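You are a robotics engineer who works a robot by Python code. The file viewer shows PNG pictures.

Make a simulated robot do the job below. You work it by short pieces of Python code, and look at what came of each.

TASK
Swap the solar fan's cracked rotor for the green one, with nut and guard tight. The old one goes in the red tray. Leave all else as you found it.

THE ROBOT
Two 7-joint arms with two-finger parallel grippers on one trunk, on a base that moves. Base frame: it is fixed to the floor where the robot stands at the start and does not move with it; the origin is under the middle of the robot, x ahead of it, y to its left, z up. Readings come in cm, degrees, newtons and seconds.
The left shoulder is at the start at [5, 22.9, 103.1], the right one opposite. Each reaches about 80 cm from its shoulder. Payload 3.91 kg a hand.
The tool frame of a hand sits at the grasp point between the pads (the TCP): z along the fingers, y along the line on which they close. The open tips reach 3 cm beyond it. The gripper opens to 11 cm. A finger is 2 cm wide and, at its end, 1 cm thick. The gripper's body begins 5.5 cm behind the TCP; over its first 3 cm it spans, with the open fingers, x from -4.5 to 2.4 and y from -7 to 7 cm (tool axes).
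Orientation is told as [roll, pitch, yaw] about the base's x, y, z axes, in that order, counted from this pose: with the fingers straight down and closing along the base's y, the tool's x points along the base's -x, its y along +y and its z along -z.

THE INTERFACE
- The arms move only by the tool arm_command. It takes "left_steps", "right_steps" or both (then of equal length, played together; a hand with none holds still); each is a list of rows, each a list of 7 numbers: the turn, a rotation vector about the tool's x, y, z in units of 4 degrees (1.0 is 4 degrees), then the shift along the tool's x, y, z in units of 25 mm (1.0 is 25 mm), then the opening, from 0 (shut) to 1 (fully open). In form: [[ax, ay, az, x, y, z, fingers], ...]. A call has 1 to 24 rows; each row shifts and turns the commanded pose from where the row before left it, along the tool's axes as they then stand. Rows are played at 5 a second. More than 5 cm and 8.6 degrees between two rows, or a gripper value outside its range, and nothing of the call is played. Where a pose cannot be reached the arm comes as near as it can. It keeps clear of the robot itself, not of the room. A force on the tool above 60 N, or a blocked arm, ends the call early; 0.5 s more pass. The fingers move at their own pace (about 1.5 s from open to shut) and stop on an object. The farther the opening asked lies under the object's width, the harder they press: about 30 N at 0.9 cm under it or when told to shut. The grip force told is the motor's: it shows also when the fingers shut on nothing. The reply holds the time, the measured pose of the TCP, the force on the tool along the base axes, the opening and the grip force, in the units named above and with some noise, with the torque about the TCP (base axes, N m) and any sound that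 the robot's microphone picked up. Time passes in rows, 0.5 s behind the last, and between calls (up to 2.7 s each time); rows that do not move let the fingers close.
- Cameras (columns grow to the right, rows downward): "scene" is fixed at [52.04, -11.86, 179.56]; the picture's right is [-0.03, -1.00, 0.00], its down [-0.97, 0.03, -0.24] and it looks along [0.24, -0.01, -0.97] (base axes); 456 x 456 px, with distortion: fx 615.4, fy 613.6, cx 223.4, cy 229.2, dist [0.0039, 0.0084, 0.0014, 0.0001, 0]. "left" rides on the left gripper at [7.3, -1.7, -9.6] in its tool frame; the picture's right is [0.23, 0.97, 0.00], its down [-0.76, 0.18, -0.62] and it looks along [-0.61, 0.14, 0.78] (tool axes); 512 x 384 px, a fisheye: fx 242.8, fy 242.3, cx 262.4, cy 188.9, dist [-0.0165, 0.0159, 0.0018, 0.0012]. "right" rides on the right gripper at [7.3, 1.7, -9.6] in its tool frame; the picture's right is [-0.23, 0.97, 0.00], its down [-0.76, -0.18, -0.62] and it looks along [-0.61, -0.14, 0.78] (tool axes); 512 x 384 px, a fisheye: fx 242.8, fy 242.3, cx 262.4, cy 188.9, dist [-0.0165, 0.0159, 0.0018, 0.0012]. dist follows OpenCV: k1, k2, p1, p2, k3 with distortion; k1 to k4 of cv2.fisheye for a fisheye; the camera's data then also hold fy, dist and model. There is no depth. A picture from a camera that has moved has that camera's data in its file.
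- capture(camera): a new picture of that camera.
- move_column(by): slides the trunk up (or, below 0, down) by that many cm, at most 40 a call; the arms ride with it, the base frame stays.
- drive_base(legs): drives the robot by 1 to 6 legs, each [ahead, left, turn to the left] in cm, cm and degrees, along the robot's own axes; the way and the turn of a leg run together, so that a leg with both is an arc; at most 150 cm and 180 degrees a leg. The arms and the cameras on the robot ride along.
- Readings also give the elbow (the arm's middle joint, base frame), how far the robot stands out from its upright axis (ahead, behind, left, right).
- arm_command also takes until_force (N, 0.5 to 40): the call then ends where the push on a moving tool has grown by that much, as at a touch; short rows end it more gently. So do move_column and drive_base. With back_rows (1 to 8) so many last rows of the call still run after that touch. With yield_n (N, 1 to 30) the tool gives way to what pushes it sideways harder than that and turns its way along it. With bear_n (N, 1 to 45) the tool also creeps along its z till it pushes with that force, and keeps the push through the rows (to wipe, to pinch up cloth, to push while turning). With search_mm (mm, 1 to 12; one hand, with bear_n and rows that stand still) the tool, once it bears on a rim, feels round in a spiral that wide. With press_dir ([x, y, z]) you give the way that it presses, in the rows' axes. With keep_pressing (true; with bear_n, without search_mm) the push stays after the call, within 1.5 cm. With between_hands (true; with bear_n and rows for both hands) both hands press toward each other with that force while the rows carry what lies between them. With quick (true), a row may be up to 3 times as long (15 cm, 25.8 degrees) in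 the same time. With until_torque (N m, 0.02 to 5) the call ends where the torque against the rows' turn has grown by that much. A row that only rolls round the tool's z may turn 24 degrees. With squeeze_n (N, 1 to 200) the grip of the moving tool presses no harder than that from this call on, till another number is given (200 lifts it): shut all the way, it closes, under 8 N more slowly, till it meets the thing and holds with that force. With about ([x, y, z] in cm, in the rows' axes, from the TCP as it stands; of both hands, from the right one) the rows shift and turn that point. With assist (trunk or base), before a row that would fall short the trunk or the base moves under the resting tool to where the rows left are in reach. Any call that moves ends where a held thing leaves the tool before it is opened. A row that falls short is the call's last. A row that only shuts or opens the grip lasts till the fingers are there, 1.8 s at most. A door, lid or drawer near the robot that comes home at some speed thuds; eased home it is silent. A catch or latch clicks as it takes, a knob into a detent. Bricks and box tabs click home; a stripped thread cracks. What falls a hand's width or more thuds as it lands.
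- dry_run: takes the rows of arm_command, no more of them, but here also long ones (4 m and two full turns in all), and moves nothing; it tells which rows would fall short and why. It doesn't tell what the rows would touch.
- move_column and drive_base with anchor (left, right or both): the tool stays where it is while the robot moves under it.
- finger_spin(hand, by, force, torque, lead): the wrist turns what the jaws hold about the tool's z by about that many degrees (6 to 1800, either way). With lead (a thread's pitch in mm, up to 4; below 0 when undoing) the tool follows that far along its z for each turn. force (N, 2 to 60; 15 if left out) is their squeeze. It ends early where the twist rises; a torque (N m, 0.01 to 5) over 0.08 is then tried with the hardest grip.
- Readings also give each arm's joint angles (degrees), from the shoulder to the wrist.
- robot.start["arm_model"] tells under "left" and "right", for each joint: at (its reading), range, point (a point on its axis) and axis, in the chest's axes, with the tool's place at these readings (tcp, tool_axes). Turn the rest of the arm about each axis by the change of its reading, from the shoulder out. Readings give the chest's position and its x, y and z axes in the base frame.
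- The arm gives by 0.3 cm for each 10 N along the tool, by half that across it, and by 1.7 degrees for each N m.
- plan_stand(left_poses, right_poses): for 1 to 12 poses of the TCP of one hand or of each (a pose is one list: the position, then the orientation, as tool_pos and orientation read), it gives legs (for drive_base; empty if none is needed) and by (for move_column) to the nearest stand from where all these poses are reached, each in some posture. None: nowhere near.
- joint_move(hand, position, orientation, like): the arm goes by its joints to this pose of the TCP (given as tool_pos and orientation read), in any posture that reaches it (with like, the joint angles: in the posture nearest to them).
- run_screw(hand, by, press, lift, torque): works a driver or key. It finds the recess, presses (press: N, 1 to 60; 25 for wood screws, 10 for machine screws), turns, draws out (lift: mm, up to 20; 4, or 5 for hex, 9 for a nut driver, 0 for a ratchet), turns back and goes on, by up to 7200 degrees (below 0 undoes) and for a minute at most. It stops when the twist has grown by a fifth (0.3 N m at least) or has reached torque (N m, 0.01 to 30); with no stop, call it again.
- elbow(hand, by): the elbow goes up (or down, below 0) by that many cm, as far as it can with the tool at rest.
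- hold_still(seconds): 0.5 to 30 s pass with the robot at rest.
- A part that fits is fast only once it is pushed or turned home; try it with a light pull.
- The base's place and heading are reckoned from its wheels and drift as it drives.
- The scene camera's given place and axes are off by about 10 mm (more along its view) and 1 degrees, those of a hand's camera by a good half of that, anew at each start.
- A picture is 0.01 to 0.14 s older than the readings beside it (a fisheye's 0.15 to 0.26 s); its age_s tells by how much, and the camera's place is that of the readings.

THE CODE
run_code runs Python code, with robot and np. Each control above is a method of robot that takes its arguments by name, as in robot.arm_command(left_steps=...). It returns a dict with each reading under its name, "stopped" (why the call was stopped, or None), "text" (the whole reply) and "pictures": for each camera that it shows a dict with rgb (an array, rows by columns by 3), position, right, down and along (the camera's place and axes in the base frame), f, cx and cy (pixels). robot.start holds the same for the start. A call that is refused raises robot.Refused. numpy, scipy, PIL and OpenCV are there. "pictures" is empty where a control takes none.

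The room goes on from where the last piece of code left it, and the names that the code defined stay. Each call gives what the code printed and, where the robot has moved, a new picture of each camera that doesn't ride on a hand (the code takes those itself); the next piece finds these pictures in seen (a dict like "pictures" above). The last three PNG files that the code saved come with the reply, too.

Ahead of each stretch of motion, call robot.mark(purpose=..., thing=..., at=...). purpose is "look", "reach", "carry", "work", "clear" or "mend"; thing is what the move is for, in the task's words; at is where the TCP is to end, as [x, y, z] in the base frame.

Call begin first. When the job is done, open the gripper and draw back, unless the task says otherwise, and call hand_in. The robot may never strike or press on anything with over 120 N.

Request:
begin()

```text
The code runs in /workdir/runs/start0.
time: 0.0
left_tool_pos: [35.17, -1.9, 105.83]
left_orientation: [0.0, 0.0, 0.0]
left_wrist_force: [0.1, 0.1, -0.2]
left_torque: [0.0, -0.03, -0.01]
left_grip_width: 11.03
left_gripper_force: 0.1
left_joint angles: [107.3, 8.6, -68.3, 93.5, -70.0, 112.1, -87.9]
left_elbow: [34.25, 25.83, 112.8]
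right_tool_pos: [34.25, -33.72, 105.43]
right_orientation: [0.0, 0.1, -0.1]
right_wrist_force: [0.6, -0.2, 0.4]
right_torque: [0.0, 0.0, 0.03]
right_grip_width: 10.99
right_gripper_force: 0.0
right_joint angles: [-6.2, 121.6, 29.3, 111.3, -52.8, 96.3, -146.5]
right_elbow: [8.42, -48.75, 119.82]
trunk travel left (down, up): [-25.1, 25.2]
robot x, y, heading: [-0.31, -0.0, -0.2]
stands out: [41.1, 29.5, 31.7, 56.2]
chest position: [0.05, 0.11, 103.03]
chest axes: [[1.0, 0.0, 0.0], [0.0, 1.0, 0.0], [0.0, 0.0, 1.0]]
at 0 s; pictures: scene
```

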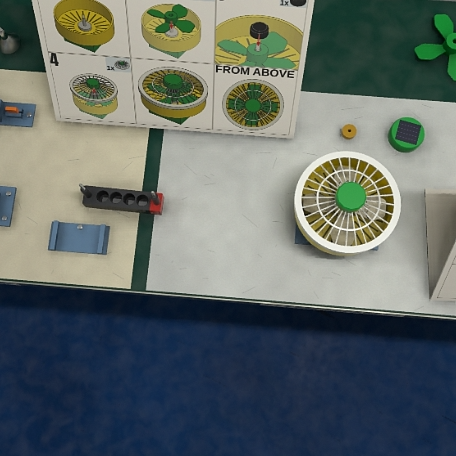

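```python
from PIL import Image
import cv2
print(robot.start.keys())
print(robot.start['arm_model'])
for c in ['scene','left','right']:
    r=robot.capture(camera=c)
    p=r['pictures'][c]
    print({k:v for k,v in p.items() if k!='rgb'})
    im=Image.fromarray(p['rgb']); im.resize((im.width*2,im.height*2),Image.LANCZOS).save(f'{c}.png')
print(r['text'])
```

```text
dict_keys(['stopped', 'text', 'time', 'left_tool_pos', 'left_orientation', 'left_wrist_force', 'left_torque', 'left_grip_width', 'left_gripper_force', 'left_joint angles', 'left_elbow', 'right_tool_pos', 'right_orientation', 'right_wrist_force', 'right_torque', 'right_grip_width', 'right_gripper_force', 'right_joint angles', 'right_elbow', 'trunk travel left (down, up)', 'robot x, y, heading', 'stands out', 'chest position', 'chest axes', 'pictures', 'arm_model'])
{'left': {'at': [107.26, 8.64, -68.29, 93.46, -70.01, 112.1, -87.92], 'range': [[-66.0, 170.0], [-23.0, 147.0], [-147.0, 147.0], [2.0, 144.0], [-164.0, 164.0], [-115.0, 115.0], [-172.0, 172.0]], 'point': [[5.0, 16.46, 0.0], [5.0, 22.9, 0.0], [13.78, 24.3, 2.73], [34.31, 25.72, 9.89], [35.88, 17.02, 14.13], [35.19, -1.87, 21.8], [35.19, -1.87, 16.3]], 'axis': [[0.0, -1.0, 0.0], [-0.2968, 0.0, 0.9549], [-0.9441, -0.1502, -0.2934], [0.3288, -0.3657, -0.8707], [0.0336, 0.9259, -0.3762], [0.9993, -0.0363, 0.0], [0.0, 0.0, 1.0]], 'slides': [False, False, False, False, False, False, False], 'tcp': [35.19, -1.87, 2.8], 'tool_axes': [[-1.0, 0.0, 0.0], [0.0, 1.0, 0.0], [0.0, 0.0, -1.0]]}, 'right': {'at': [-6.21, 121.57, 29.31, 111.33, -52.77, 96.27, -146.51], 'range': [[-66.0, 170.0], [-23.0, 147.0], [-147.0, 147.0], [2.0, 144.0], [-164.0, 164.0], [-115.0, 115.0], [-172.0, 172.0]], 'point': [[5.0, -16.46, 0.0], [5.0, -22.9, 0.0], [5.53, -30.82, 4.84], [8.58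, -48.8, 16.77], [17.31, -44.93, 19.02], [34.22, -33.74, 21.25], [34.22, -33.74, 15.75]], 'axis': [[0.0, -1.0, 0.0], [-0.9941, 0.0, 0.1083], [0.0567, -0.852, 0.5204], [-0.4063, 0.4565, 0.7916], [0.8289, 0.5486, 0.1091], [-0.5519, 0.8339, 0.0001], [-0.0001, 0.0, -1.0]], 'slides': [False, False, False, False, False, False, False], 'tcp': [34.22, -33.74, 2.25], 'tool_axes': [[-1.0, -0.0001, 0.0001], [-0.0001, 1.0, 0.0], [-0.0001, 0.0, -1.0]]}}
{'position': array([ 52.04, -11.86, 179.56]), 'right': array([-0.0279, -0.9996,  0.    ]), 'down': array([-0.9705,  0.0271, -0.2396]), 'along': array([ 0.2395, -0.0067, -0.9709]), 'f': 615.4, 'cx': 223.4, 'cy': 229.2, 'fy': 613.6, 'dist': array([0.0039, 0.0084, 0.0014, 0.0001, 0.    ]), 'model': 'radial', 'age_s': 0.065}
{'position': array([ 27.82,  -3.66, 115.41]), 'right': array([-2.277e-01,  9.737e-01, -1.000e-04]), 'down': array([0.7611, 0.1781, 0.6238]), 'along': array([ 0.6074,  0.1419, -0.7817]), 'f': 242.8, 'cx': 262.4, 'cy': 188.9, 'fy': 242.3, 'dist': array([-0.0165,  0.0159,  0.0018,  0.0012]), 'model': 'fisheye', 'age_s': 0.241}
{'position': array([ 26.91, -32.04, 114.84]), 'right': array([2.260e-01, 9.742e-01, 7.000e-04]), 'down': array([ 0.7622, -0.1772,  0.6226]), 'along': array([ 0.6065, -0.1402, -0.7825]), 'f': 242.8, 'cx': 262.4, 'cy': 188.9, 'fy': 242.3, 'dist': array([-0.0165,  0.0159,  0.0018,  0.0012]), 'model': 'fisheye', 'age_s': 0.211}
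taken
at 0 s; pictures: scene.png, left.png, right.png
```

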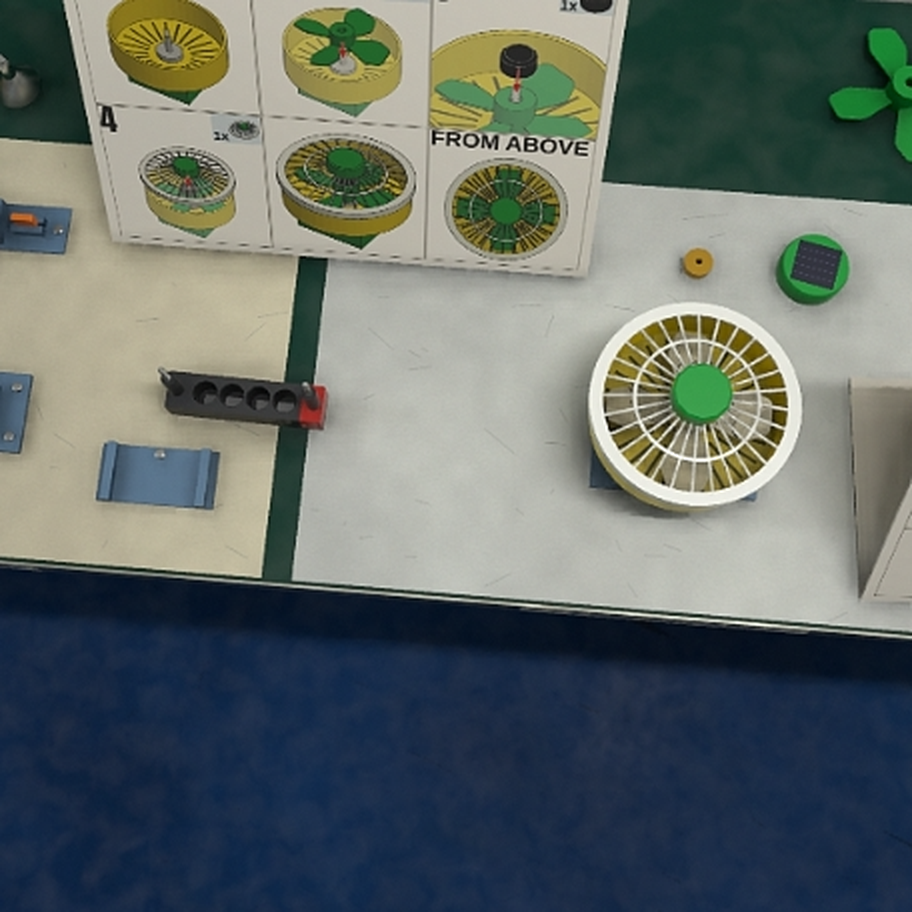

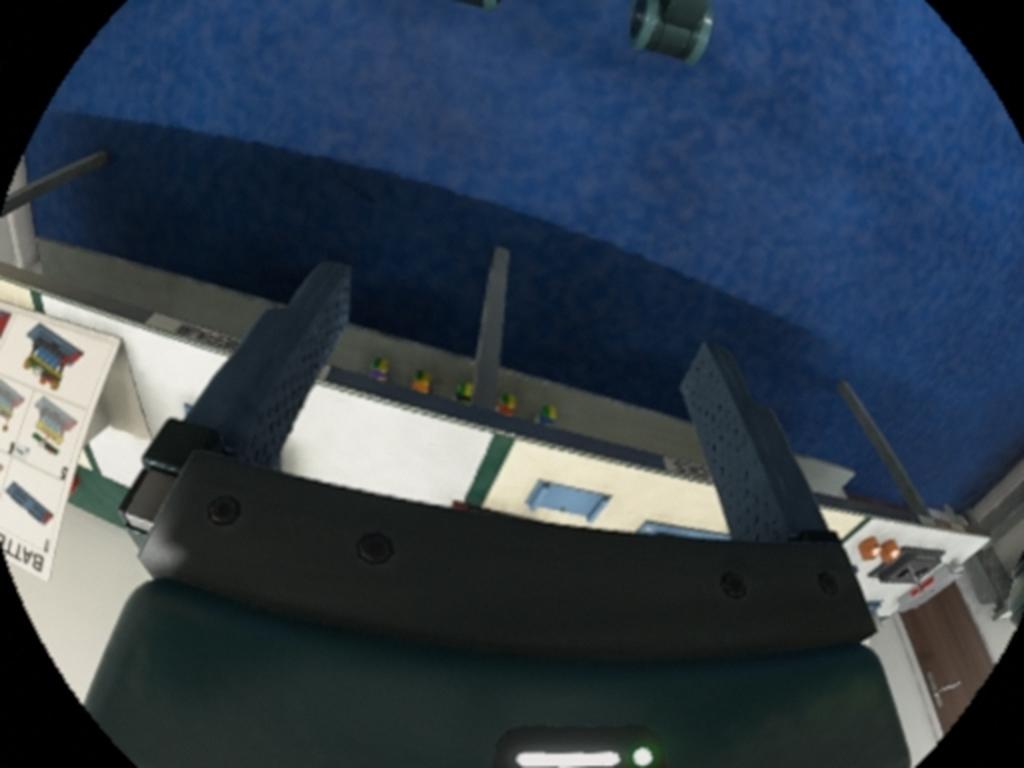

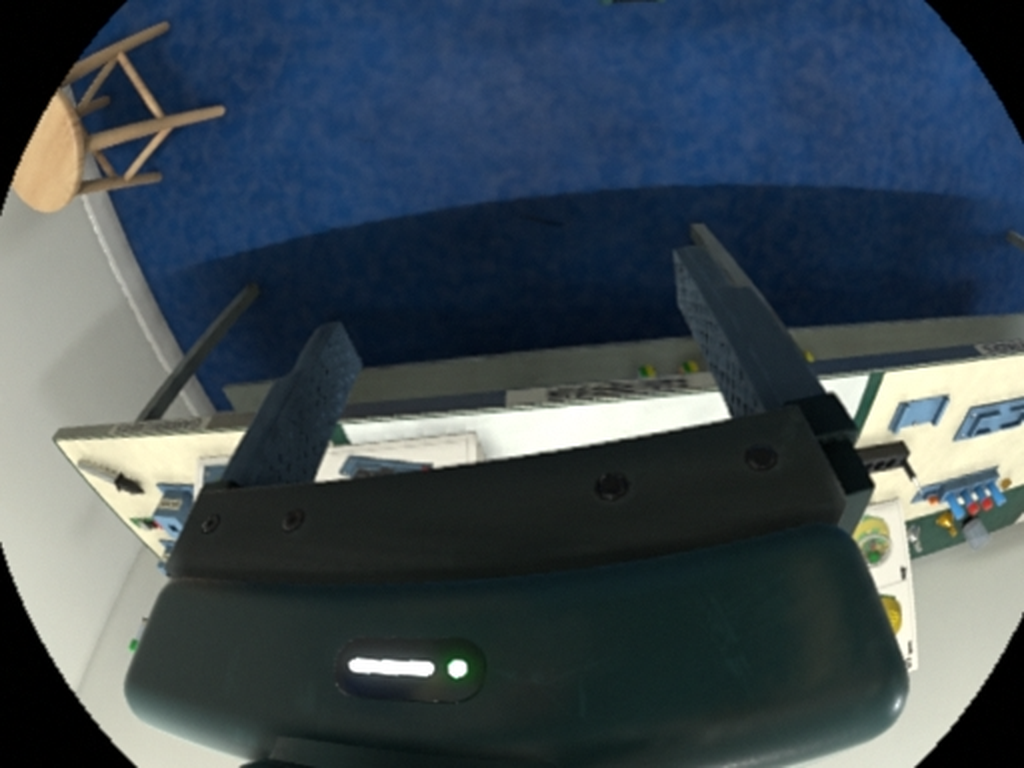

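```python
def cap(c,n=1):
    acc=None
    for i in range(n):
        r=robot.capture(camera=c); p=r['pictures'][c]
        acc=p['rgb'].astype(float) if acc is None else acc+p['rgb']
    p=dict(p); p['rgb']=(acc/n).clip(0,255).astype(np.uint8)
    return p
def crop(p,box,s,name,rot=False):
    im=Image.fromarray(p['rgb']).crop(box)
    im=im.resize((int(im.width*s),int(im.height*s)),Image.BICUBIC)
    if rot: im=im.rotate(180)
    im.save(name)
S0=cap('scene',8)
crop(S0,(30,0,320,145),4,'a.png')
crop(S0,(280,100,456,280),6,'b.png')
crop(S0,(356,0,456,100),8,'c.png')
print(robot.capture(camera='scene')['text'])
```

```text
taken
at 0 s; pictures: a.png, b.png, c.png
```

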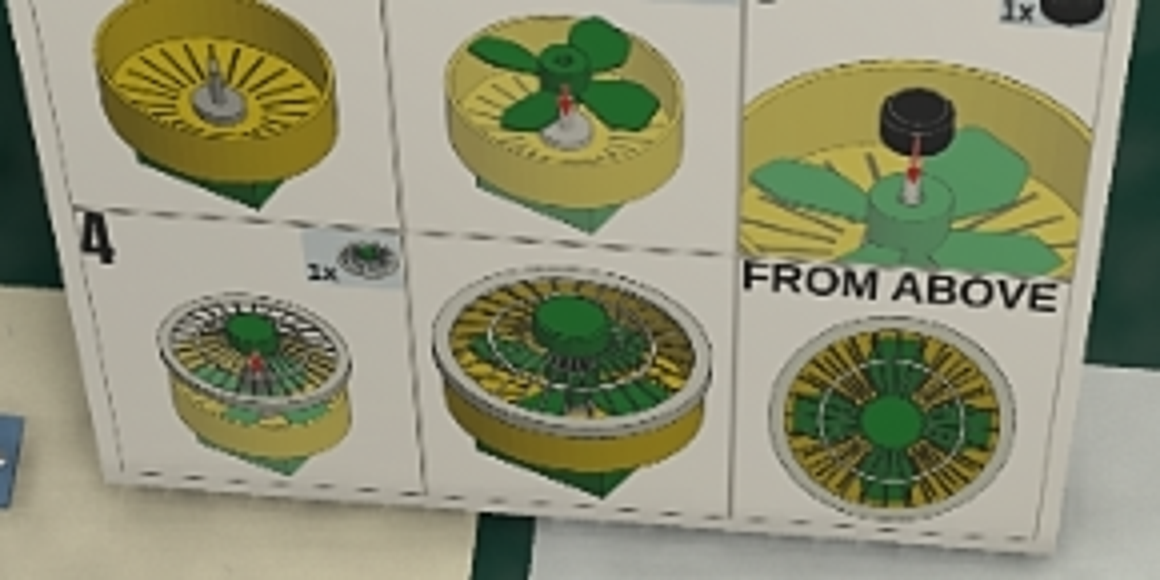

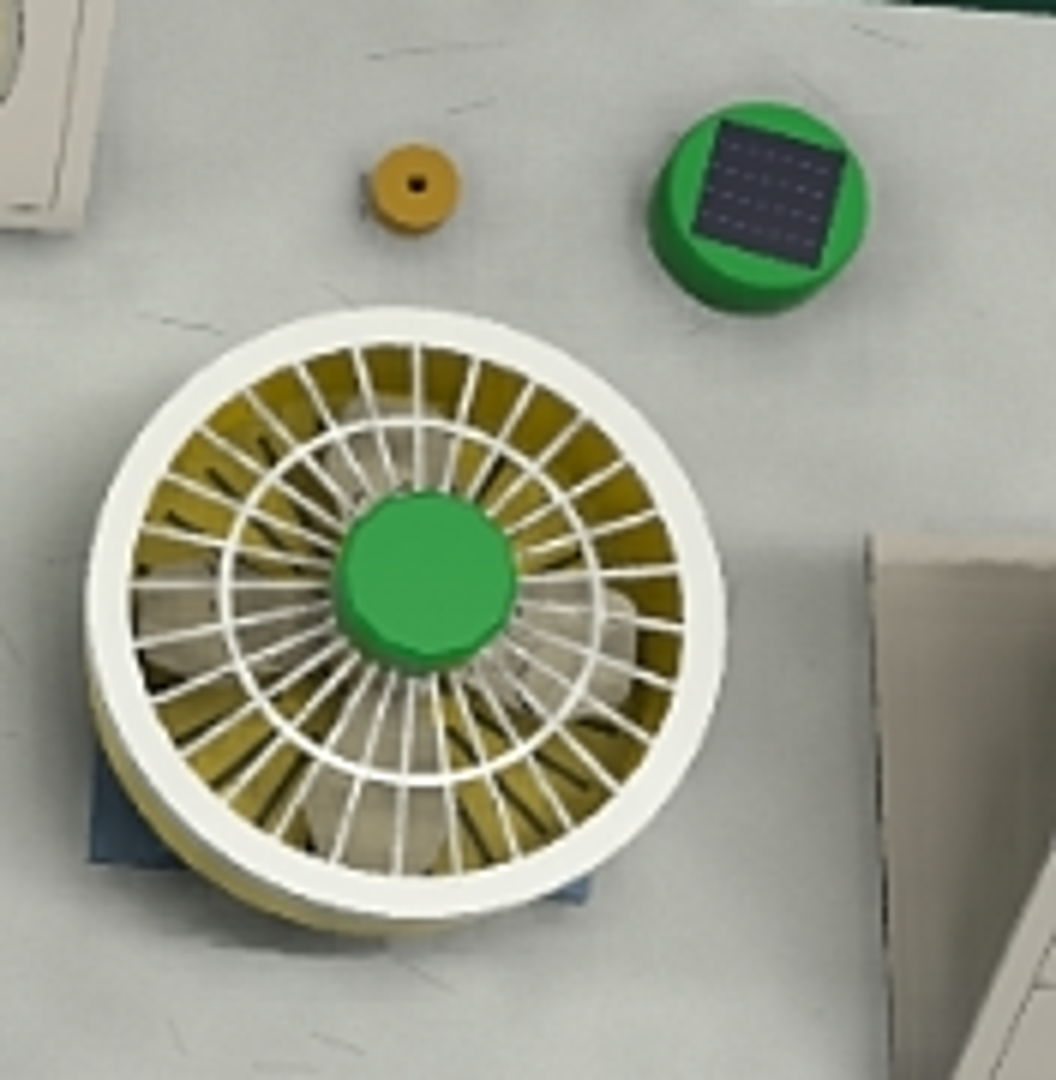

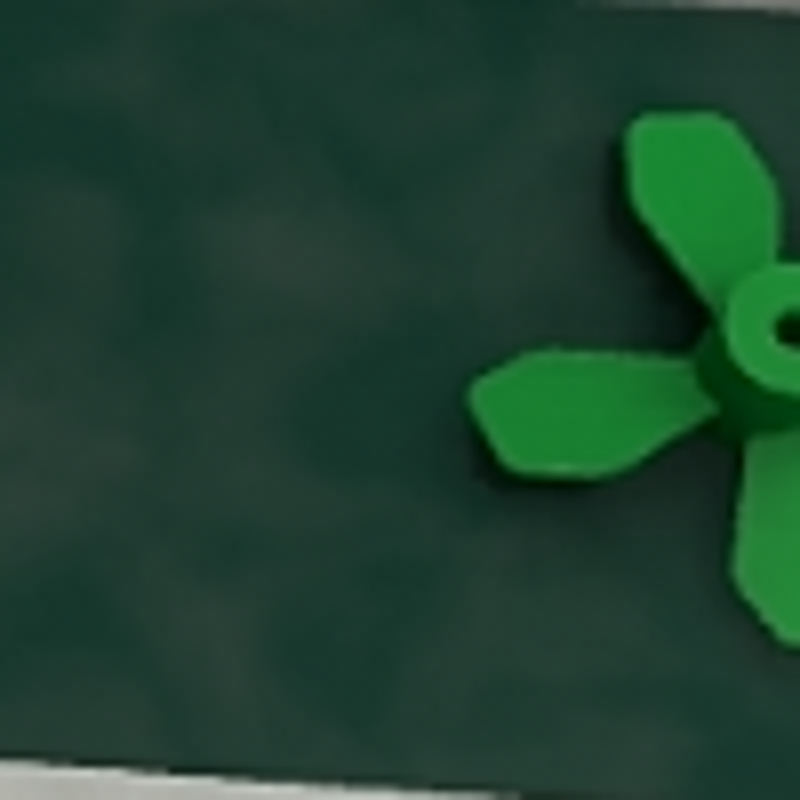

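```python
from scipy.spatial.transform import Rotation as Rot
def K(p): return np.array([[p['f'],0,p['cx']],[0,p['fy'],p['cy']],[0,0,1.]])
def Rc(p): return np.array([p['right'],p['down'],p['along']]).T
def ray(p,uv):
    pt=np.array(uv,float).reshape(1,1,2)
    if p['model']=='fisheye':
        x=(uv[0]-p['cx'])/p['f']; y=(uv[1]-p['cy'])/p['fy']; td=np.hypot(x,y); k=p['dist']; t=td
        for i in range(20):
            t-= (t*(1+k[0]*t**2+k[1]*t**4+k[2]*t**6+k[3]*t**8)-td)/(1+3*k[0]*t**2+5*k[1]*t**4+7*k[2]*t**6+9*k[3]*t**8)
        d=np.array([x/max(td,1e-9)*np.sin(t),y/max(td,1e-9)*np.sin(t),np.cos(t)])
    else:
        n=cv2.undistortPoints(pt,K(p),np.array(p['dist'])).ravel(); d=np.array([n[0],n[1],1])
    d=Rc(p)@d
    return np.array(p['position'],float),d/np.linalg.norm(d)
def onz(p,uv,z):
    o,d=ray(p,uv); return o+d*(z-o[2])/d[2]
def proj(p,X):
    X=np.atleast_2d(X); c=(X-p['position'])@Rc(p)
    if p['model']=='fisheye':
        r=np.hypot(c[:,0],c[:,1]); t=np.arctan2(r,c[:,2]); k=p['dist']
        td=t*(1+k[0]*t**2+k[1]*t**4+k[2]*t**6+k[3]*t**8)
        return np.stack([p['cx']+p['f']*td*c[:,0]/r,p['cy']+p['fy']*td*c[:,1]/r],1)
    return cv2.projectPoints(c,np.zeros(3),np.zeros(3),K(p),np.array(p['dist']))[0].reshape(-1,2)
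def tri(obs):
    A=np.zeros((3,3));b=np.zeros(3);rs=[ray(p,uv) for p,uv in obs]
    for o,d in rs:
        M=np.eye(3)-np.outer(d,d);A+=M;b+=M@o
    X=np.linalg.solve(A,b)
    return X,[round(float(np.linalg.norm(np.cross(X-o,d))),2) for o,d in rs]
np.set_printoptions(precision=2,suppress=True)
L0=cap('left',4);R0=cap('right',4)
h=lambda u,v:(u/2-.25,v/2-.25)
print(tri([(S0,h(264,579)),(L0,h(516,438)),(R0,h(886,371))]))
print(tri([(S0,h(291,581)),(L0,h(497,434)),(R0,h(869,372))]))
print(tri([(S0,h(97,499)),(L0,h(611,497)),(R0,h(949,396))]))
print(tri([(S0,h(213,509)),(L0,h(540,481)),(R0,h(899,403))]))
crop(L0,(0,120,180,340),5,'a.png',True)
crop(R0,(0,160,260,384),4,'b.png',True)
crop(R0,(380,150,512,384),5,'c.png',True)
```

```text
(array([66.68,  4.17, 76.42]), [1.28, 0.24, 1.22])
(array([66.69,  1.88, 76.01]), [1.13, 0.44, 1.1])
(array([73.75, 18.22, 77.34]), [1.29, 0.33, 1.2])
(array([72.9 ,  8.47, 76.83]), [1.18, 0.44, 1.07])
at 0 s; pictures: a.png, b.png, c.png
```

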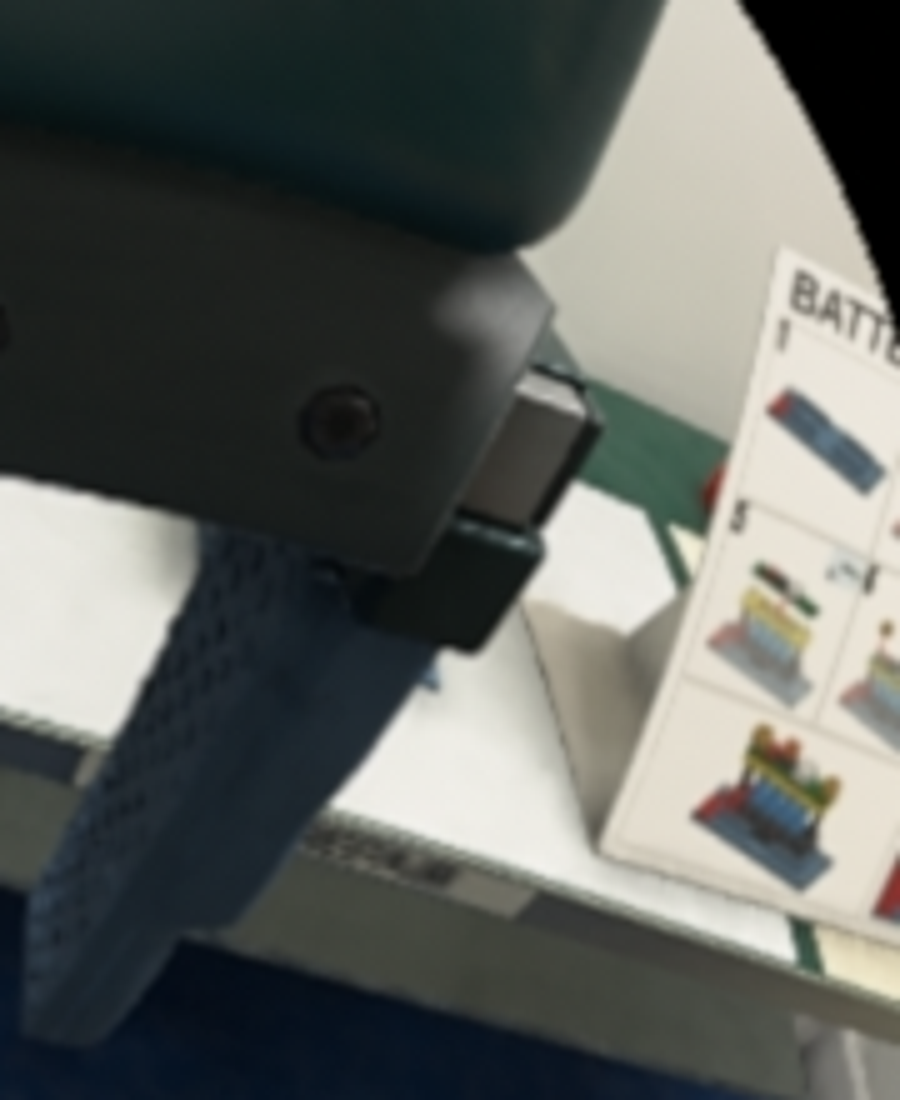

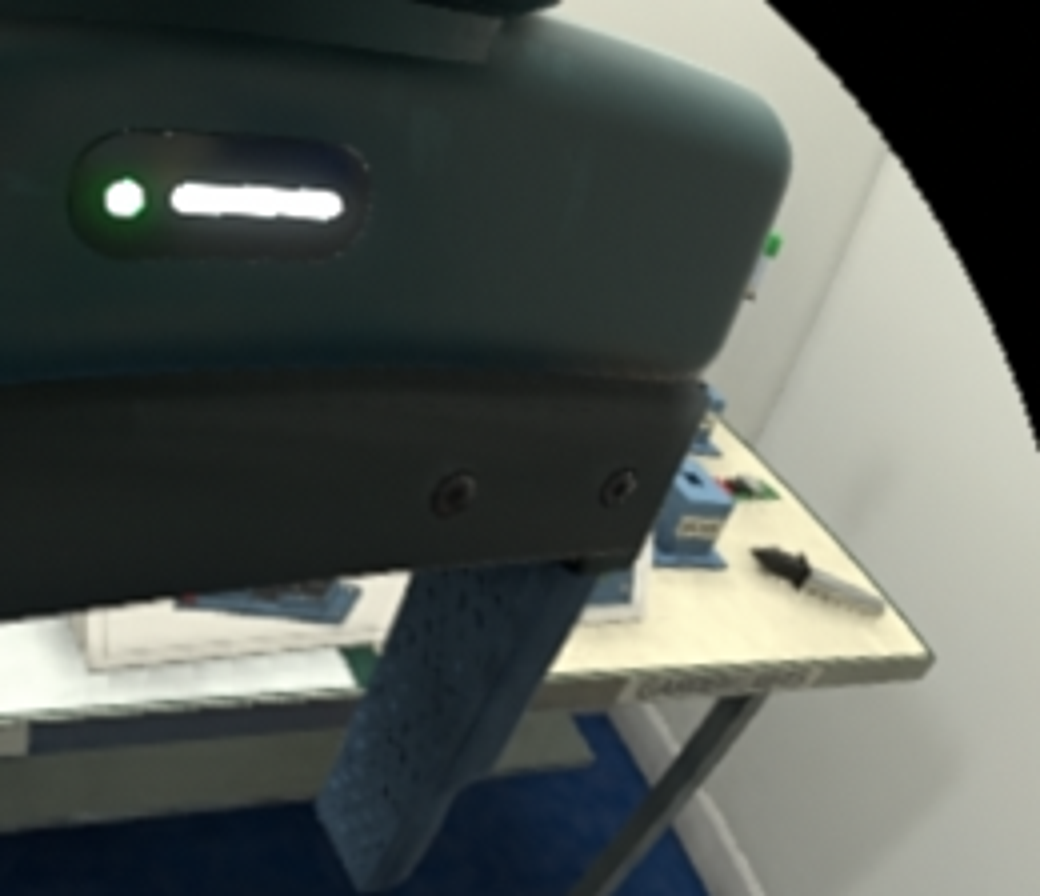

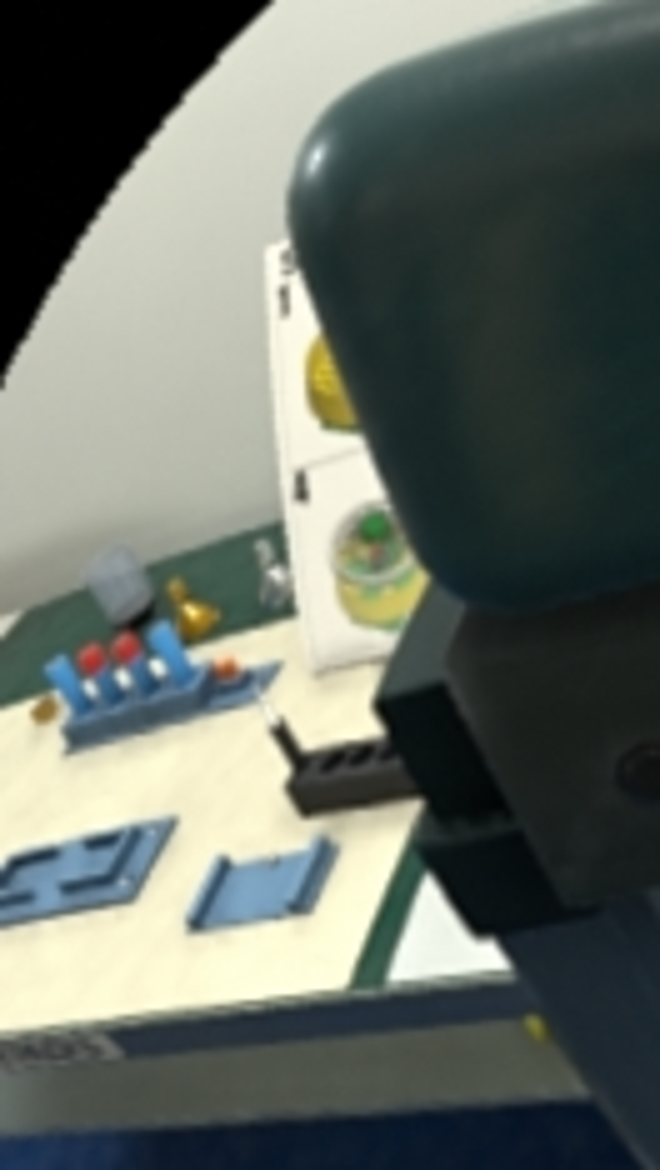

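```python
for n,uv,z in [('edgeL',h(0,566),76),('edgeR',h(910,637),76),('knob',h(702,392),88),('rimL',h(589,404),85),('rimR',h(802,404),85),('rimT',h(695,302),85),('rimB',h(695,506),85),('knobL',h(674,392),88),('knobR',h(732,392),88),
  ('rotor',(455,41),78.5),('hubL',(446.5,41),78.5),('tip',(414.5,50),77),('sheetBL',h(112,241),76),('sheetBR',h(588,277),76),('batBL',h(862,597),76),('batback',h(850,379),76),('cap',h(815,265),78),('yellow',h(698,261),77),('fixL',h(590,487),76.3),('fixR',h(755,501),76.3),('back',(445,1),76),('red',h(326,408),77)]:
    print(n,onz(S0,uv,z))
print('tray',onz(L0,h(76,485),77.5))
print('battop',ray(L0,h(48,580)), 'batBL',onz(L0,h(120,340),76))
for x in [70,75,80]:
    o,d=ray(L0,h(48,580));print(o+d*(x-o[0])/d[0])
for obs in [[(L0,h(516,438)),(R0,h(886,371))],[(L0,h(611,497)),(R0,h(949,396))],[(L0,h(540,481)),(R0,h(899,403))],[(L0,h(120,340)),(R0,h(475,433))]]:
    print(tri(obs))
```

```text
edgeL [69.29 25.59 76.  ]
edgeR [ 61.16 -50.79  76.  ]
knob [ 79.45 -32.41  88.  ]
rimL [ 79.59 -23.97  85.  ]
rimR [ 79.12 -41.    85.  ]
rimT [ 88.05 -33.11  85.  ]
rimB [ 71.02 -31.81  85.  ]
knobL [ 79.5  -30.24  88.  ]
knobR [ 79.38 -34.74  88.  ]
rotor [111.37 -55.89  78.5 ]
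hubL [111.41 -54.34  78.5 ]
tip [110.61 -48.85  77.  ]
sheetBL [98.85 17.24 76.  ]
sheetBR [ 94.14 -25.7   76.  ]
batBL [ 64.62 -47.16  76.  ]
batback [ 83.88 -48.22  76.  ]
cap [ 93.91 -45.56  78.  ]
yellow [ 94.99 -35.48  77.  ]
fixL [ 74.68 -24.76  76.3 ]
fixR [ 73.06 -38.81  76.3 ]
back [121.39 -56.07  76.  ]
red [82.19 -2.18 77.  ]
tray [104.04 -77.45  77.5 ]
battop (array([ 27.82,  -3.66, 115.41]), array([ 0.74, -0.65, -0.17])) batBL [ 64.12 -48.31  76.  ]
[ 70.   -40.94 105.75]
[ 75.   -45.36 104.61]
[ 80.   -49.78 103.46]
(array([65.14,  4.08, 77.57]), [0.43, 0.43])
(array([71.98, 17.71, 78.48]), [0.47, 0.47])
(array([71.71,  8.5 , 77.58]), [0.5, 0.5])
(array([ 61.74, -45.6 ,  78.2 ]), [0.26, 0.26])
at 0 s; pictures: none, as the robot has not moved
```

```python
print('caster',onz(L0,h(672,30),4),onz(L0,h(672,60),4),onz(L0,h(478,3),4),onz(R0,h(632,2),4))
print('legs',onz(L0,h(502,250),0),onz(R0,h(697,226),0),onz(L0,h(105,157),0),onz(R0,h(254,288),0),onz(L0,h(843,385),0))
print('toys',tri([(L0,h(378,370)),(R0,h(645,375))]),tri([(L0,h(421,384)),(R0,h(690,371))]))
print('shelf edge',onz(R0,h(520,353),30),onz(L0,h(420,347),30),onz(R0,h(520,353),50),onz(L0,h(420,347),50))
print('stool',onz(R0,h(222,111),0),onz(R0,h(165,28),0),onz(R0,h(160,177),0))
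fan=[79.5,-32.5,87,0,0,0]
for kw in [dict(right_poses=[fan]),dict(left_poses=[fan],right_poses=[fan]),dict(right_poses=[[111,-56,80,0,0,0]]),dict(right_poses=[[104,-83,83,0,0,0]]),
           dict(right_poses=[fan,[111,-56,80,0,0,0],[104,-83,83,0,0,0]]),dict(left_poses=[fan],right_poses=[fan,[111,-56,80,0,0,0],[104,-83,83,0,0,0]]),
           dict(right_poses=[fan,[111,-56,80,0,-30,0],[104,-83,83,0,-30,-30]])]:
    try: print(robot.plan_stand(**kw))
    except Exception as e: print(e)
```

```text
caster [13.18 25.46  4.  ] [19.96 27.51  4.  ] [ 18.55 -16.02   4.  ] [19.15 -7.12  4.  ]
legs [77.79  1.87  0.  ] [76.93  1.93  0.  ] [  63.92 -123.33    0.  ] [  64.65 -122.75   -0.  ] [ 94.26 130.3    0.  ]
toys (array([ 96.24, -20.9 ,  32.93]), [0.62, 0.62]) (array([ 96.63, -10.82,  34.21]), [0.81, 0.81])
shelf edge [ 85.64 -46.78  30.  ] [ 90.9  -12.46  30.  ] [ 71.79 -43.3   50.  ] [ 76.13 -10.4   50.  ]
stool [  14.04 -107.87    0.  ] [ -15.16 -115.71    0.  ] [  21.53 -136.75   -0.  ]
{'stopped': None, 'text': 'legs: [[30.0, 0.0, 0.0]]\nby: 0.0', 'legs': [[30.0, 0.0, 0.0]], 'by': 0.0, 'pictures': {}}
{'stopped': None, 'text': 'legs: [[37.5, -30.0, 0.0]]\nby: 0.0', 'legs': [[37.5, -30.0, 0.0]], 'by': 0.0, 'pictures': {}}
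{'stopped': None, 'text': 'legs: [[37.5, -45.0, 0.0], [0.0, 0.0, 60.0]]\nby: 0.0', 'legs': [[37.5, -45.0, 0.0], [0.0, 0.0, 60.0]], 'by': 0.0, 'pictures': {}}
{'stopped': None, 'text': 'legs: [[37.5, -60.0, 0.0], [0.0, 0.0, 30.0]]\nby: 0.0', 'legs': [[37.5, -60.0, 0.0], [0.0, 0.0, 30.0]], 'by': 0.0, 'pictures': {}}
{'stopped': None, 'text': 'legs: [[37.5, -45.0, 0.0], [0.0, 0.0, 60.0]]\nby: 0.0', 'legs': [[37.5, -45.0, 0.0], [0.0, 0.0, 60.0]], 'by': 0.0, 'pictures': {}}
{'stopped': None, 'text': 'legs: [[37.5, -37.5, 0.0], [0.0, 0.0, 30.0]]\nby: 0.0', 'legs': [[37.5, -37.5, 0.0], [0.0, 0.0, 30.0]], 'by': 0.0, 'pictures': {}}
{'stopped': None, 'text': 'legs: [[37.5, -37.5, 0.0], [0.0, 0.0, 30.0]]\nby: 0.0', 'legs': [[37.5, -37.5, 0.0], [0.0, 0.0, 30.0]], 'by': 0.0, 'pictures': {}}
at 0 s; pictures: scene
```

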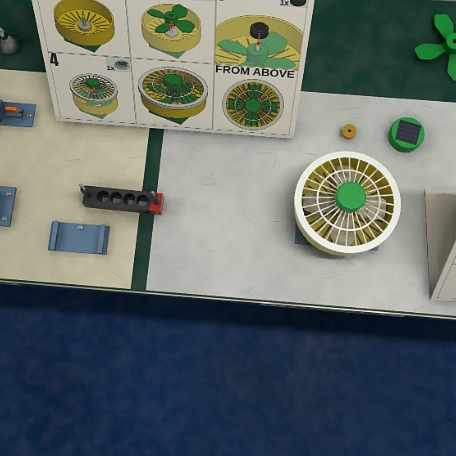

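```python
for x in [100,105,108,111,115,120]:
    for kw in [dict(right_poses=[[x,-56,80,0,0,0]]),dict(right_poses=[[x,-56,80,0,0,0]],left_poses=[[x+4,-10,80,0,0,0]])]:
        try: 
            r=robot.plan_stand(**kw); print(x,list(kw),r['legs'],r['by'])
        except Exception as e: print(x,e)
r=robot.dry_run(right_steps=[[0,0,0,-4,0,-4,1]])
print(r)
```

```text
100 ['right_poses'] [[45.0, -30.0, 0.0]] 0.0
100 ['right_poses', 'left_poses'] [[45.0, -30.0, 0.0]] 0.0
105 ['right_poses'] [[37.5, -30.0, 0.0], [0.0, 0.0, 60.0]] 0.0
105 ['right_poses', 'left_poses'] None None
108 ['right_poses'] [[37.5, -45.0, 0.0], [0.0, 0.0, 60.0]] 0.0
108 ['right_poses', 'left_poses'] None None
111 ['right_poses'] [[37.5, -45.0, 0.0], [0.0, 0.0, 60.0]] 0.0
111 ['right_poses', 'left_poses'] None None
115 ['right_poses'] [[37.5, -45.0, 0.0], [0.0, 0.0, 60.0]] 0.0
115 ['right_poses', 'left_poses'] None None
120 ['right_poses'] None None
120 ['right_poses', 'left_poses'] None None
{'stopped': None, 'text': 'every row is in reach', 'every row is in reach': '', 'pictures': {}}
at 0 s; pictures: scene
```

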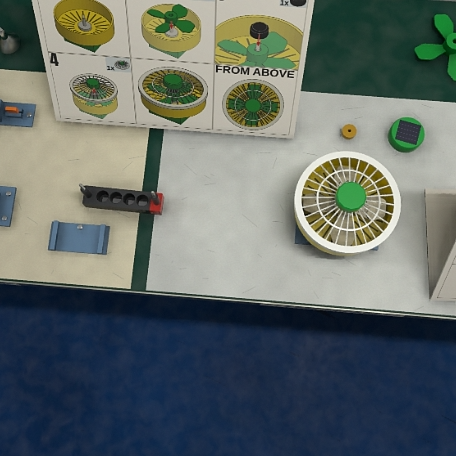

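```python
def show(r,keys=None):
    global last
    last=r
    print(r['text'])
robot.mark(purpose='reach',thing="solar fan's guard",at=[79.5,-32.5,90])
r=robot.move_column(by=18); show(r)
def arc(dx,dy,th):
    t=np.radians(th)
    if abs(t)<1e-6: return [dx,dy,0]
    V=np.array([[np.sin(t)/t,-(1-np.cos(t))/t],[(1-np.cos(t))/t,np.sin(t)/t]])
    a=np.linalg.solve(V,[dx,dy]); return [float(a[0]),float(a[1]),th]
print(arc(28,-32,20))
r=robot.drive_base(legs=[arc(28,-32,20)]); show(r)
L1=cap('left',4);R1=cap('right',4)
crop(L1,(0,0,512,384),2,'a.png');crop(R1,(0,0,512,384),2,'b.png')
```

```text
time: 2.8
left_tool_pos: [35.23, -1.76, 123.84]
left_orientation: [0.0, 0.0, 0.0]
left_wrist_force: [-0.1, -0.6, 0.2]
left_torque: [-0.05, 0.0, 0.01]
left_grip_width: 11.03
left_gripper_force: 0.1
left_joint angles: [107.4, 8.6, -68.3, 93.4, -69.9, 112.1, -87.9]
left_elbow: [34.45, 25.82, 131.2]
right_tool_pos: [34.32, -33.68, 123.25]
right_orientation: [0.0, 0.2, -0.1]
right_wrist_force: [-0.2, -0.6, -0.3]
right_torque: [-0.02, 0.01, -0.01]
right_grip_width: 10.99
right_gripper_force: 0.1
right_joint angles: [-6.2, 121.7, 29.2, 111.2, -52.7, 96.3, -146.6]
right_elbow: [8.6, -48.77, 137.74]
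trunk travel left (down, up): [-43.1, 7.2]
robot x, y, heading: [-0.31, -0.0, -0.2]
stands out: [41.1, 29.5, 31.7, 56.2]
chest position: [0.06, -0.06, 120.87]
chest axes: [[1.0, 0.0, -0.0001], [0.0, 1.0, 0.0], [0.0001, 0.0, 1.0]]
[22.13005775064892, -36.56133488504786, 20]
time: 6.7
left_tool_pos: [61.27, -21.98, 123.81]
left_orientation: [0.0, 0.0, 20.5]
left_wrist_force: [-0.1, -1.2, 0.1]
left_torque: [0.01, 0.02, -0.01]
left_grip_width: 11.03
left_gripper_force: 0.1
left_joint angles: [107.4, 8.6, -68.3, 93.3, -69.9, 112.1, -88.0]
left_elbow: [50.98, 3.43, 130.92]
right_tool_pos: [71.56, -52.12, 123.25]
right_orientation: [0.0, 0.0, 20.4]
right_wrist_force: [0.9, 0.9, -0.7]
right_torque: [-0.02, -0.05, 0.01]
right_grip_width: 10.99
right_gripper_force: 0.0
right_joint angles: [-6.2, 121.8, 29.3, 111.1, -52.6, 96.3, -146.7]
right_elbow: [52.77, -75.2, 137.75]
trunk travel left (down, up): [-42.9, 7.4]
robot x, y, heading: [27.91, -32.52, 20.5]
stands out: [41.1, 29.5, 31.7, 56.1]
chest position: [27.85, -32.41, 120.88]
chest axes: [[0.9368, 0.35, -0.0001], [-0.35, 0.9368, -0.0002], [0.0, 0.0002, 1.0]]
at 7 s; pictures: scene, a.png, b.png
```

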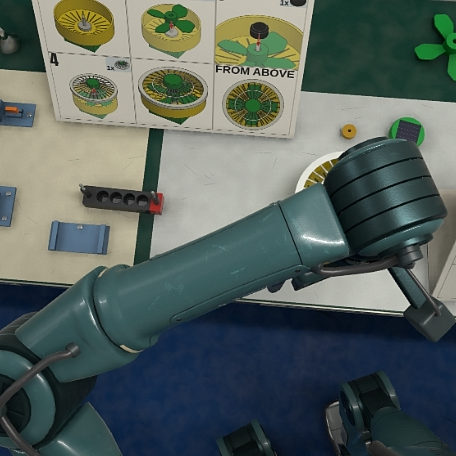

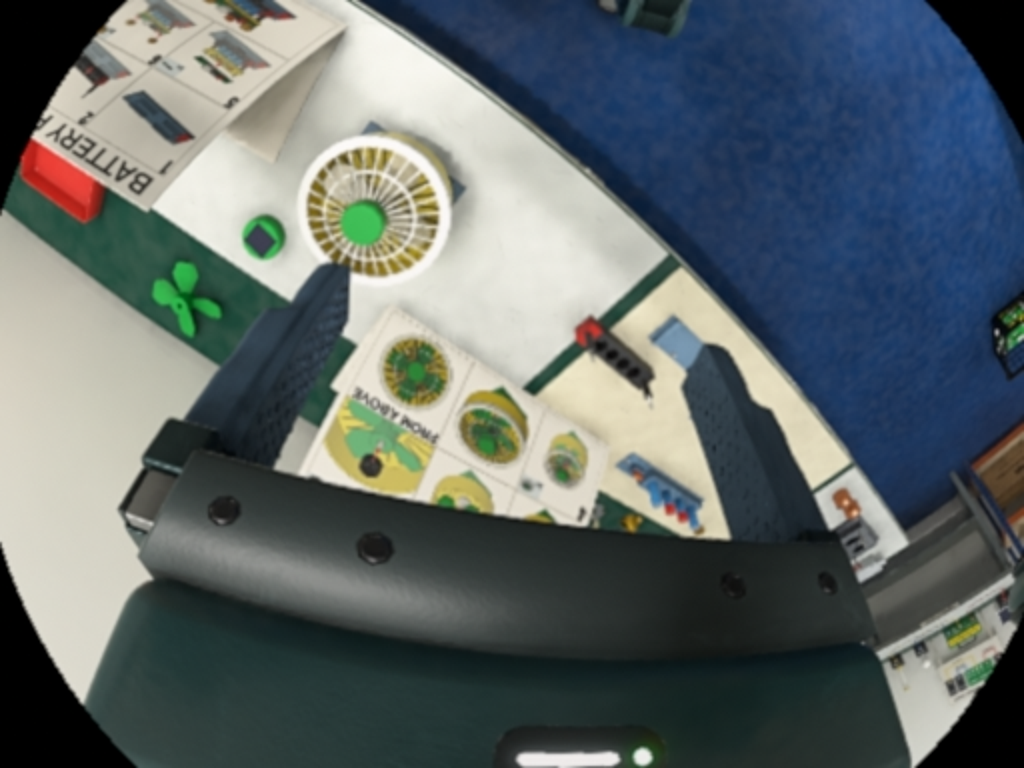

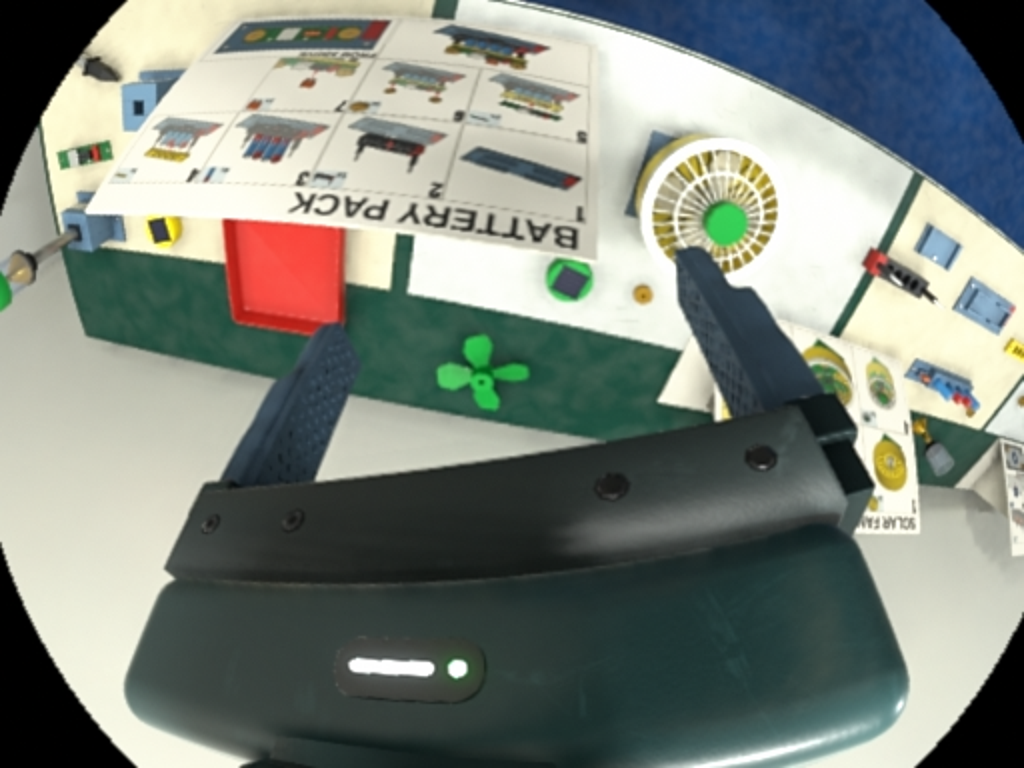

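```python
print('knob',tri([(L1,h(363,224)),(R1,h(726,224))]),tri([(L1,h(363,224)),(R1,h(726,224)),(S0,h(702,392))]))
print('rotor',tri([(L1,h(177,305)),(R1,h(482,382))]),tri([(L1,h(177,305)),(R1,h(482,382)),(S0,(455,41))]))
print('cap',tri([(L1,h(261,241)),(R1,h(569,282))]))
print('battop',tri([(L1,h(146,211)),(R1,h(596,258))]))
print('batBL',tri([(L1,h(346,29)),(R1,h(597,47))]))
print('stripe',tri([(L1,h(671,254)),(R1,h(915,173))]))
print('fix',tri([(L1,h(371,122)),(R1,h(654,131))]))
print('tray corner',tri([(L1,h(88,222)),(R1,h(342,336))]))
for uv in [(233,320),(344,335),(224,222),(345,232)]: print('tray',onz(R1,h(*uv),78.5))
print('bat top right',onz(R1,h(87,213),104))
print('solar top left',ray(R1,h(920,532)),onz(R1,h(920,532),104))
print('back',onz(R1,h(450,415),76),onz(R1,h(87,336),76),onz(R1,h(75,232),84))
crop(L1,(130,45,250,155),8,'a.png',True);crop(R1,(295,45,415,155),8,'b.png',True);crop(R1,(205,155,275,215),12,'c.png',True)
```

```text
knob (array([ 77.03, -30.92,  88.59]), [0.32, 0.32]) (array([ 77.49, -31.37,  89.46]), [0.78, 0.98, 1.58])
rotor (array([106.34, -53.55,  81.36]), [0.16, 0.16]) (array([108.89, -54.38,  79.69]), [0.53, 1.32, 1.65])
cap (array([ 91.28, -43.96,  78.44]), [0.26, 0.26])
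battop (array([ 76.95, -46.61, 103.5 ]), [0.38, 0.38])
batBL (array([ 62.21, -45.44,  76.38]), [0.15, 0.15])
stripe (array([64.8 ,  3.31, 76.2 ]), [0.36, 0.36])
fix (array([ 70.78, -37.21,  76.46]), [0.22, 0.22])
tray corner (array([100.65, -72.91,  81.45]), [0.0, 0.0])
tray [101.55 -91.97  78.5 ]
tray [102.54 -73.72  78.5 ]
tray [ 85.89 -90.31  78.5 ]
tray [ 86.93 -72.51  78.5 ]
bat top right [ 74.45 -87.32 104.  ]
solar top left (array([ 64.08, -53.11, 132.81]), array([ 0.52,  0.79, -0.33])) [109.95  16.31 104.  ]
back [118.04 -58.3   76.  ] [ 109.42 -132.11   76.  ] [  84.41 -114.98   84.  ]
at 7 s; pictures: a.png, b.png, c.png
```

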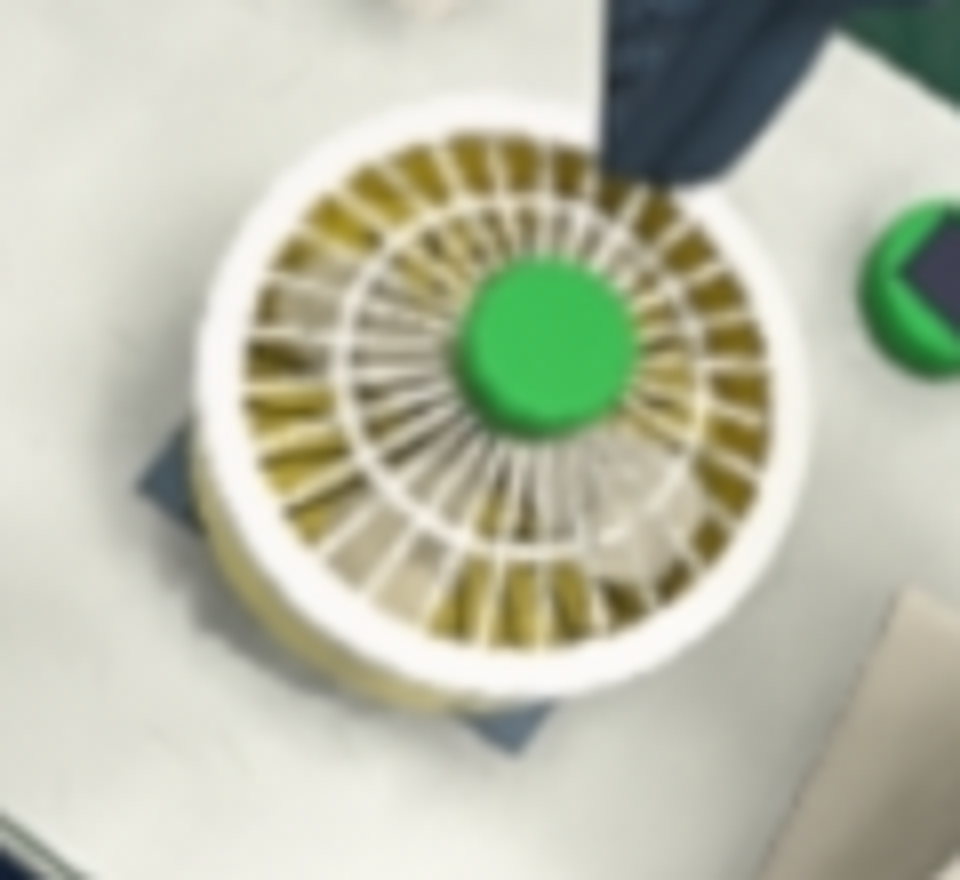

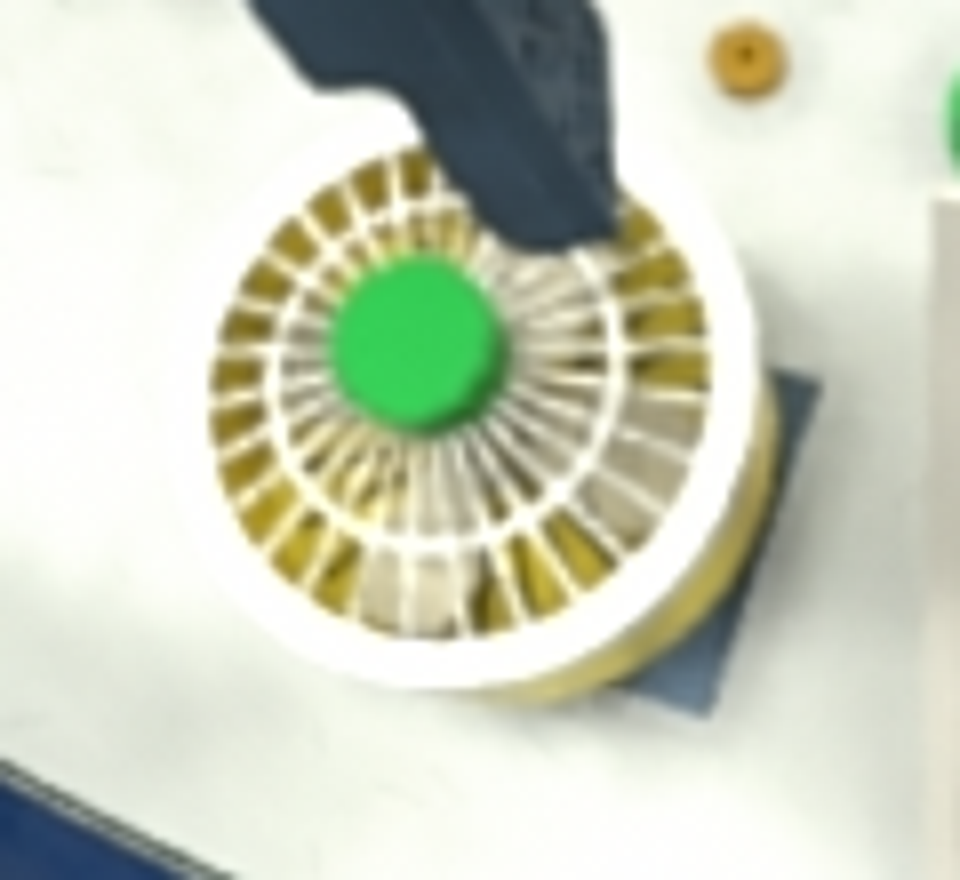

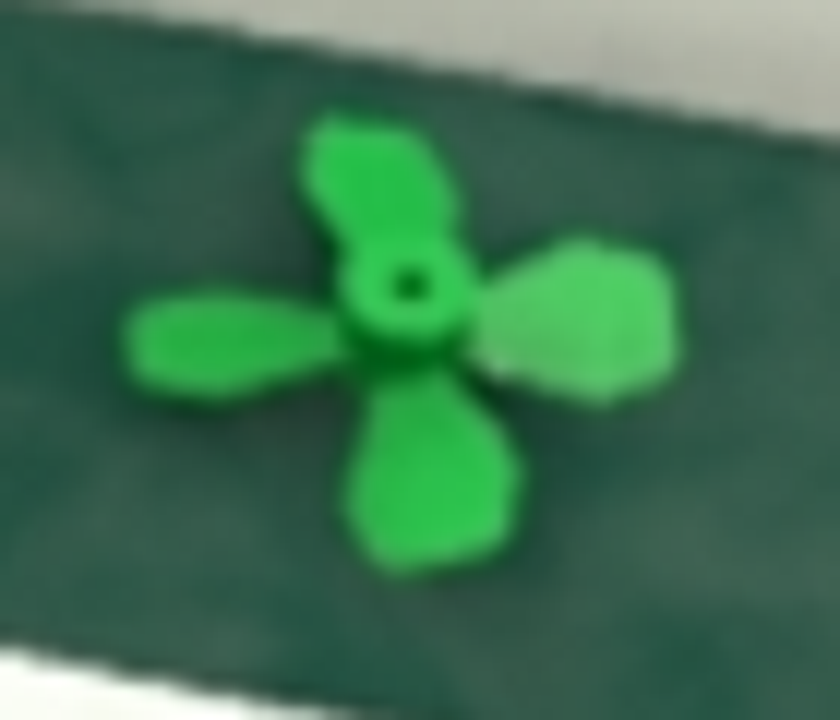

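```python
x,y,th=last['robot x, y, heading']
d=Rot.from_euler('z',-th,degrees=True).apply([38.5-x,-38-y,0])
r=robot.drive_base(legs=[arc(d[0],d[1],30-th)]); show(r)
L2=cap('left',4);R2=cap('right',4)
crop(L2,(0,0,512,384),2,'a.png');crop(R2,(0,0,512,384),2,'b.png')
```

```text
time: 11.1
left_tool_pos: [66.92, -22.19, 123.77]
left_orientation: [0.0, -0.1, 27.0]
left_wrist_force: [-0.3, -0.2, 0.8]
left_torque: [0.02, 0.03, 0.04]
left_grip_width: 11.03
left_gripper_force: 0.1
left_joint angles: [107.4, 8.6, -68.3, 93.3, -69.9, 112.1, -88.0]
left_elbow: [53.55, 1.86, 131.06]
right_tool_pos: [80.54, -51.04, 123.38]
right_orientation: [0.0, -0.1, 27.0]
right_wrist_force: [-1.5, -0.1, -0.4]
right_torque: [0.0, 0.0, -0.02]
right_grip_width: 10.99
right_gripper_force: 0.0
right_joint angles: [-6.2, 121.8, 29.3, 111.1, -52.6, 96.3, -146.7]
right_elbow: [64.62, -75.97, 137.89]
trunk travel left (down, up): [-42.9, 7.4]
robot x, y, heading: [35.02, -36.4, 27.0]
stands out: [41.1, 29.5, 31.7, 56.2]
chest position: [34.77, -36.52, 120.97]
chest axes: [[0.8908, 0.4544, 0.0], [-0.4544, 0.8908, 0.0], [0.0, 0.0, 1.0]]
stops so far: 1
stopped in leg 1: the robot was blocked (the scanner: something stands in the base's way); the commanded pose is now the measured one
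at 11 s; pictures: scene, a.png, b.png
```

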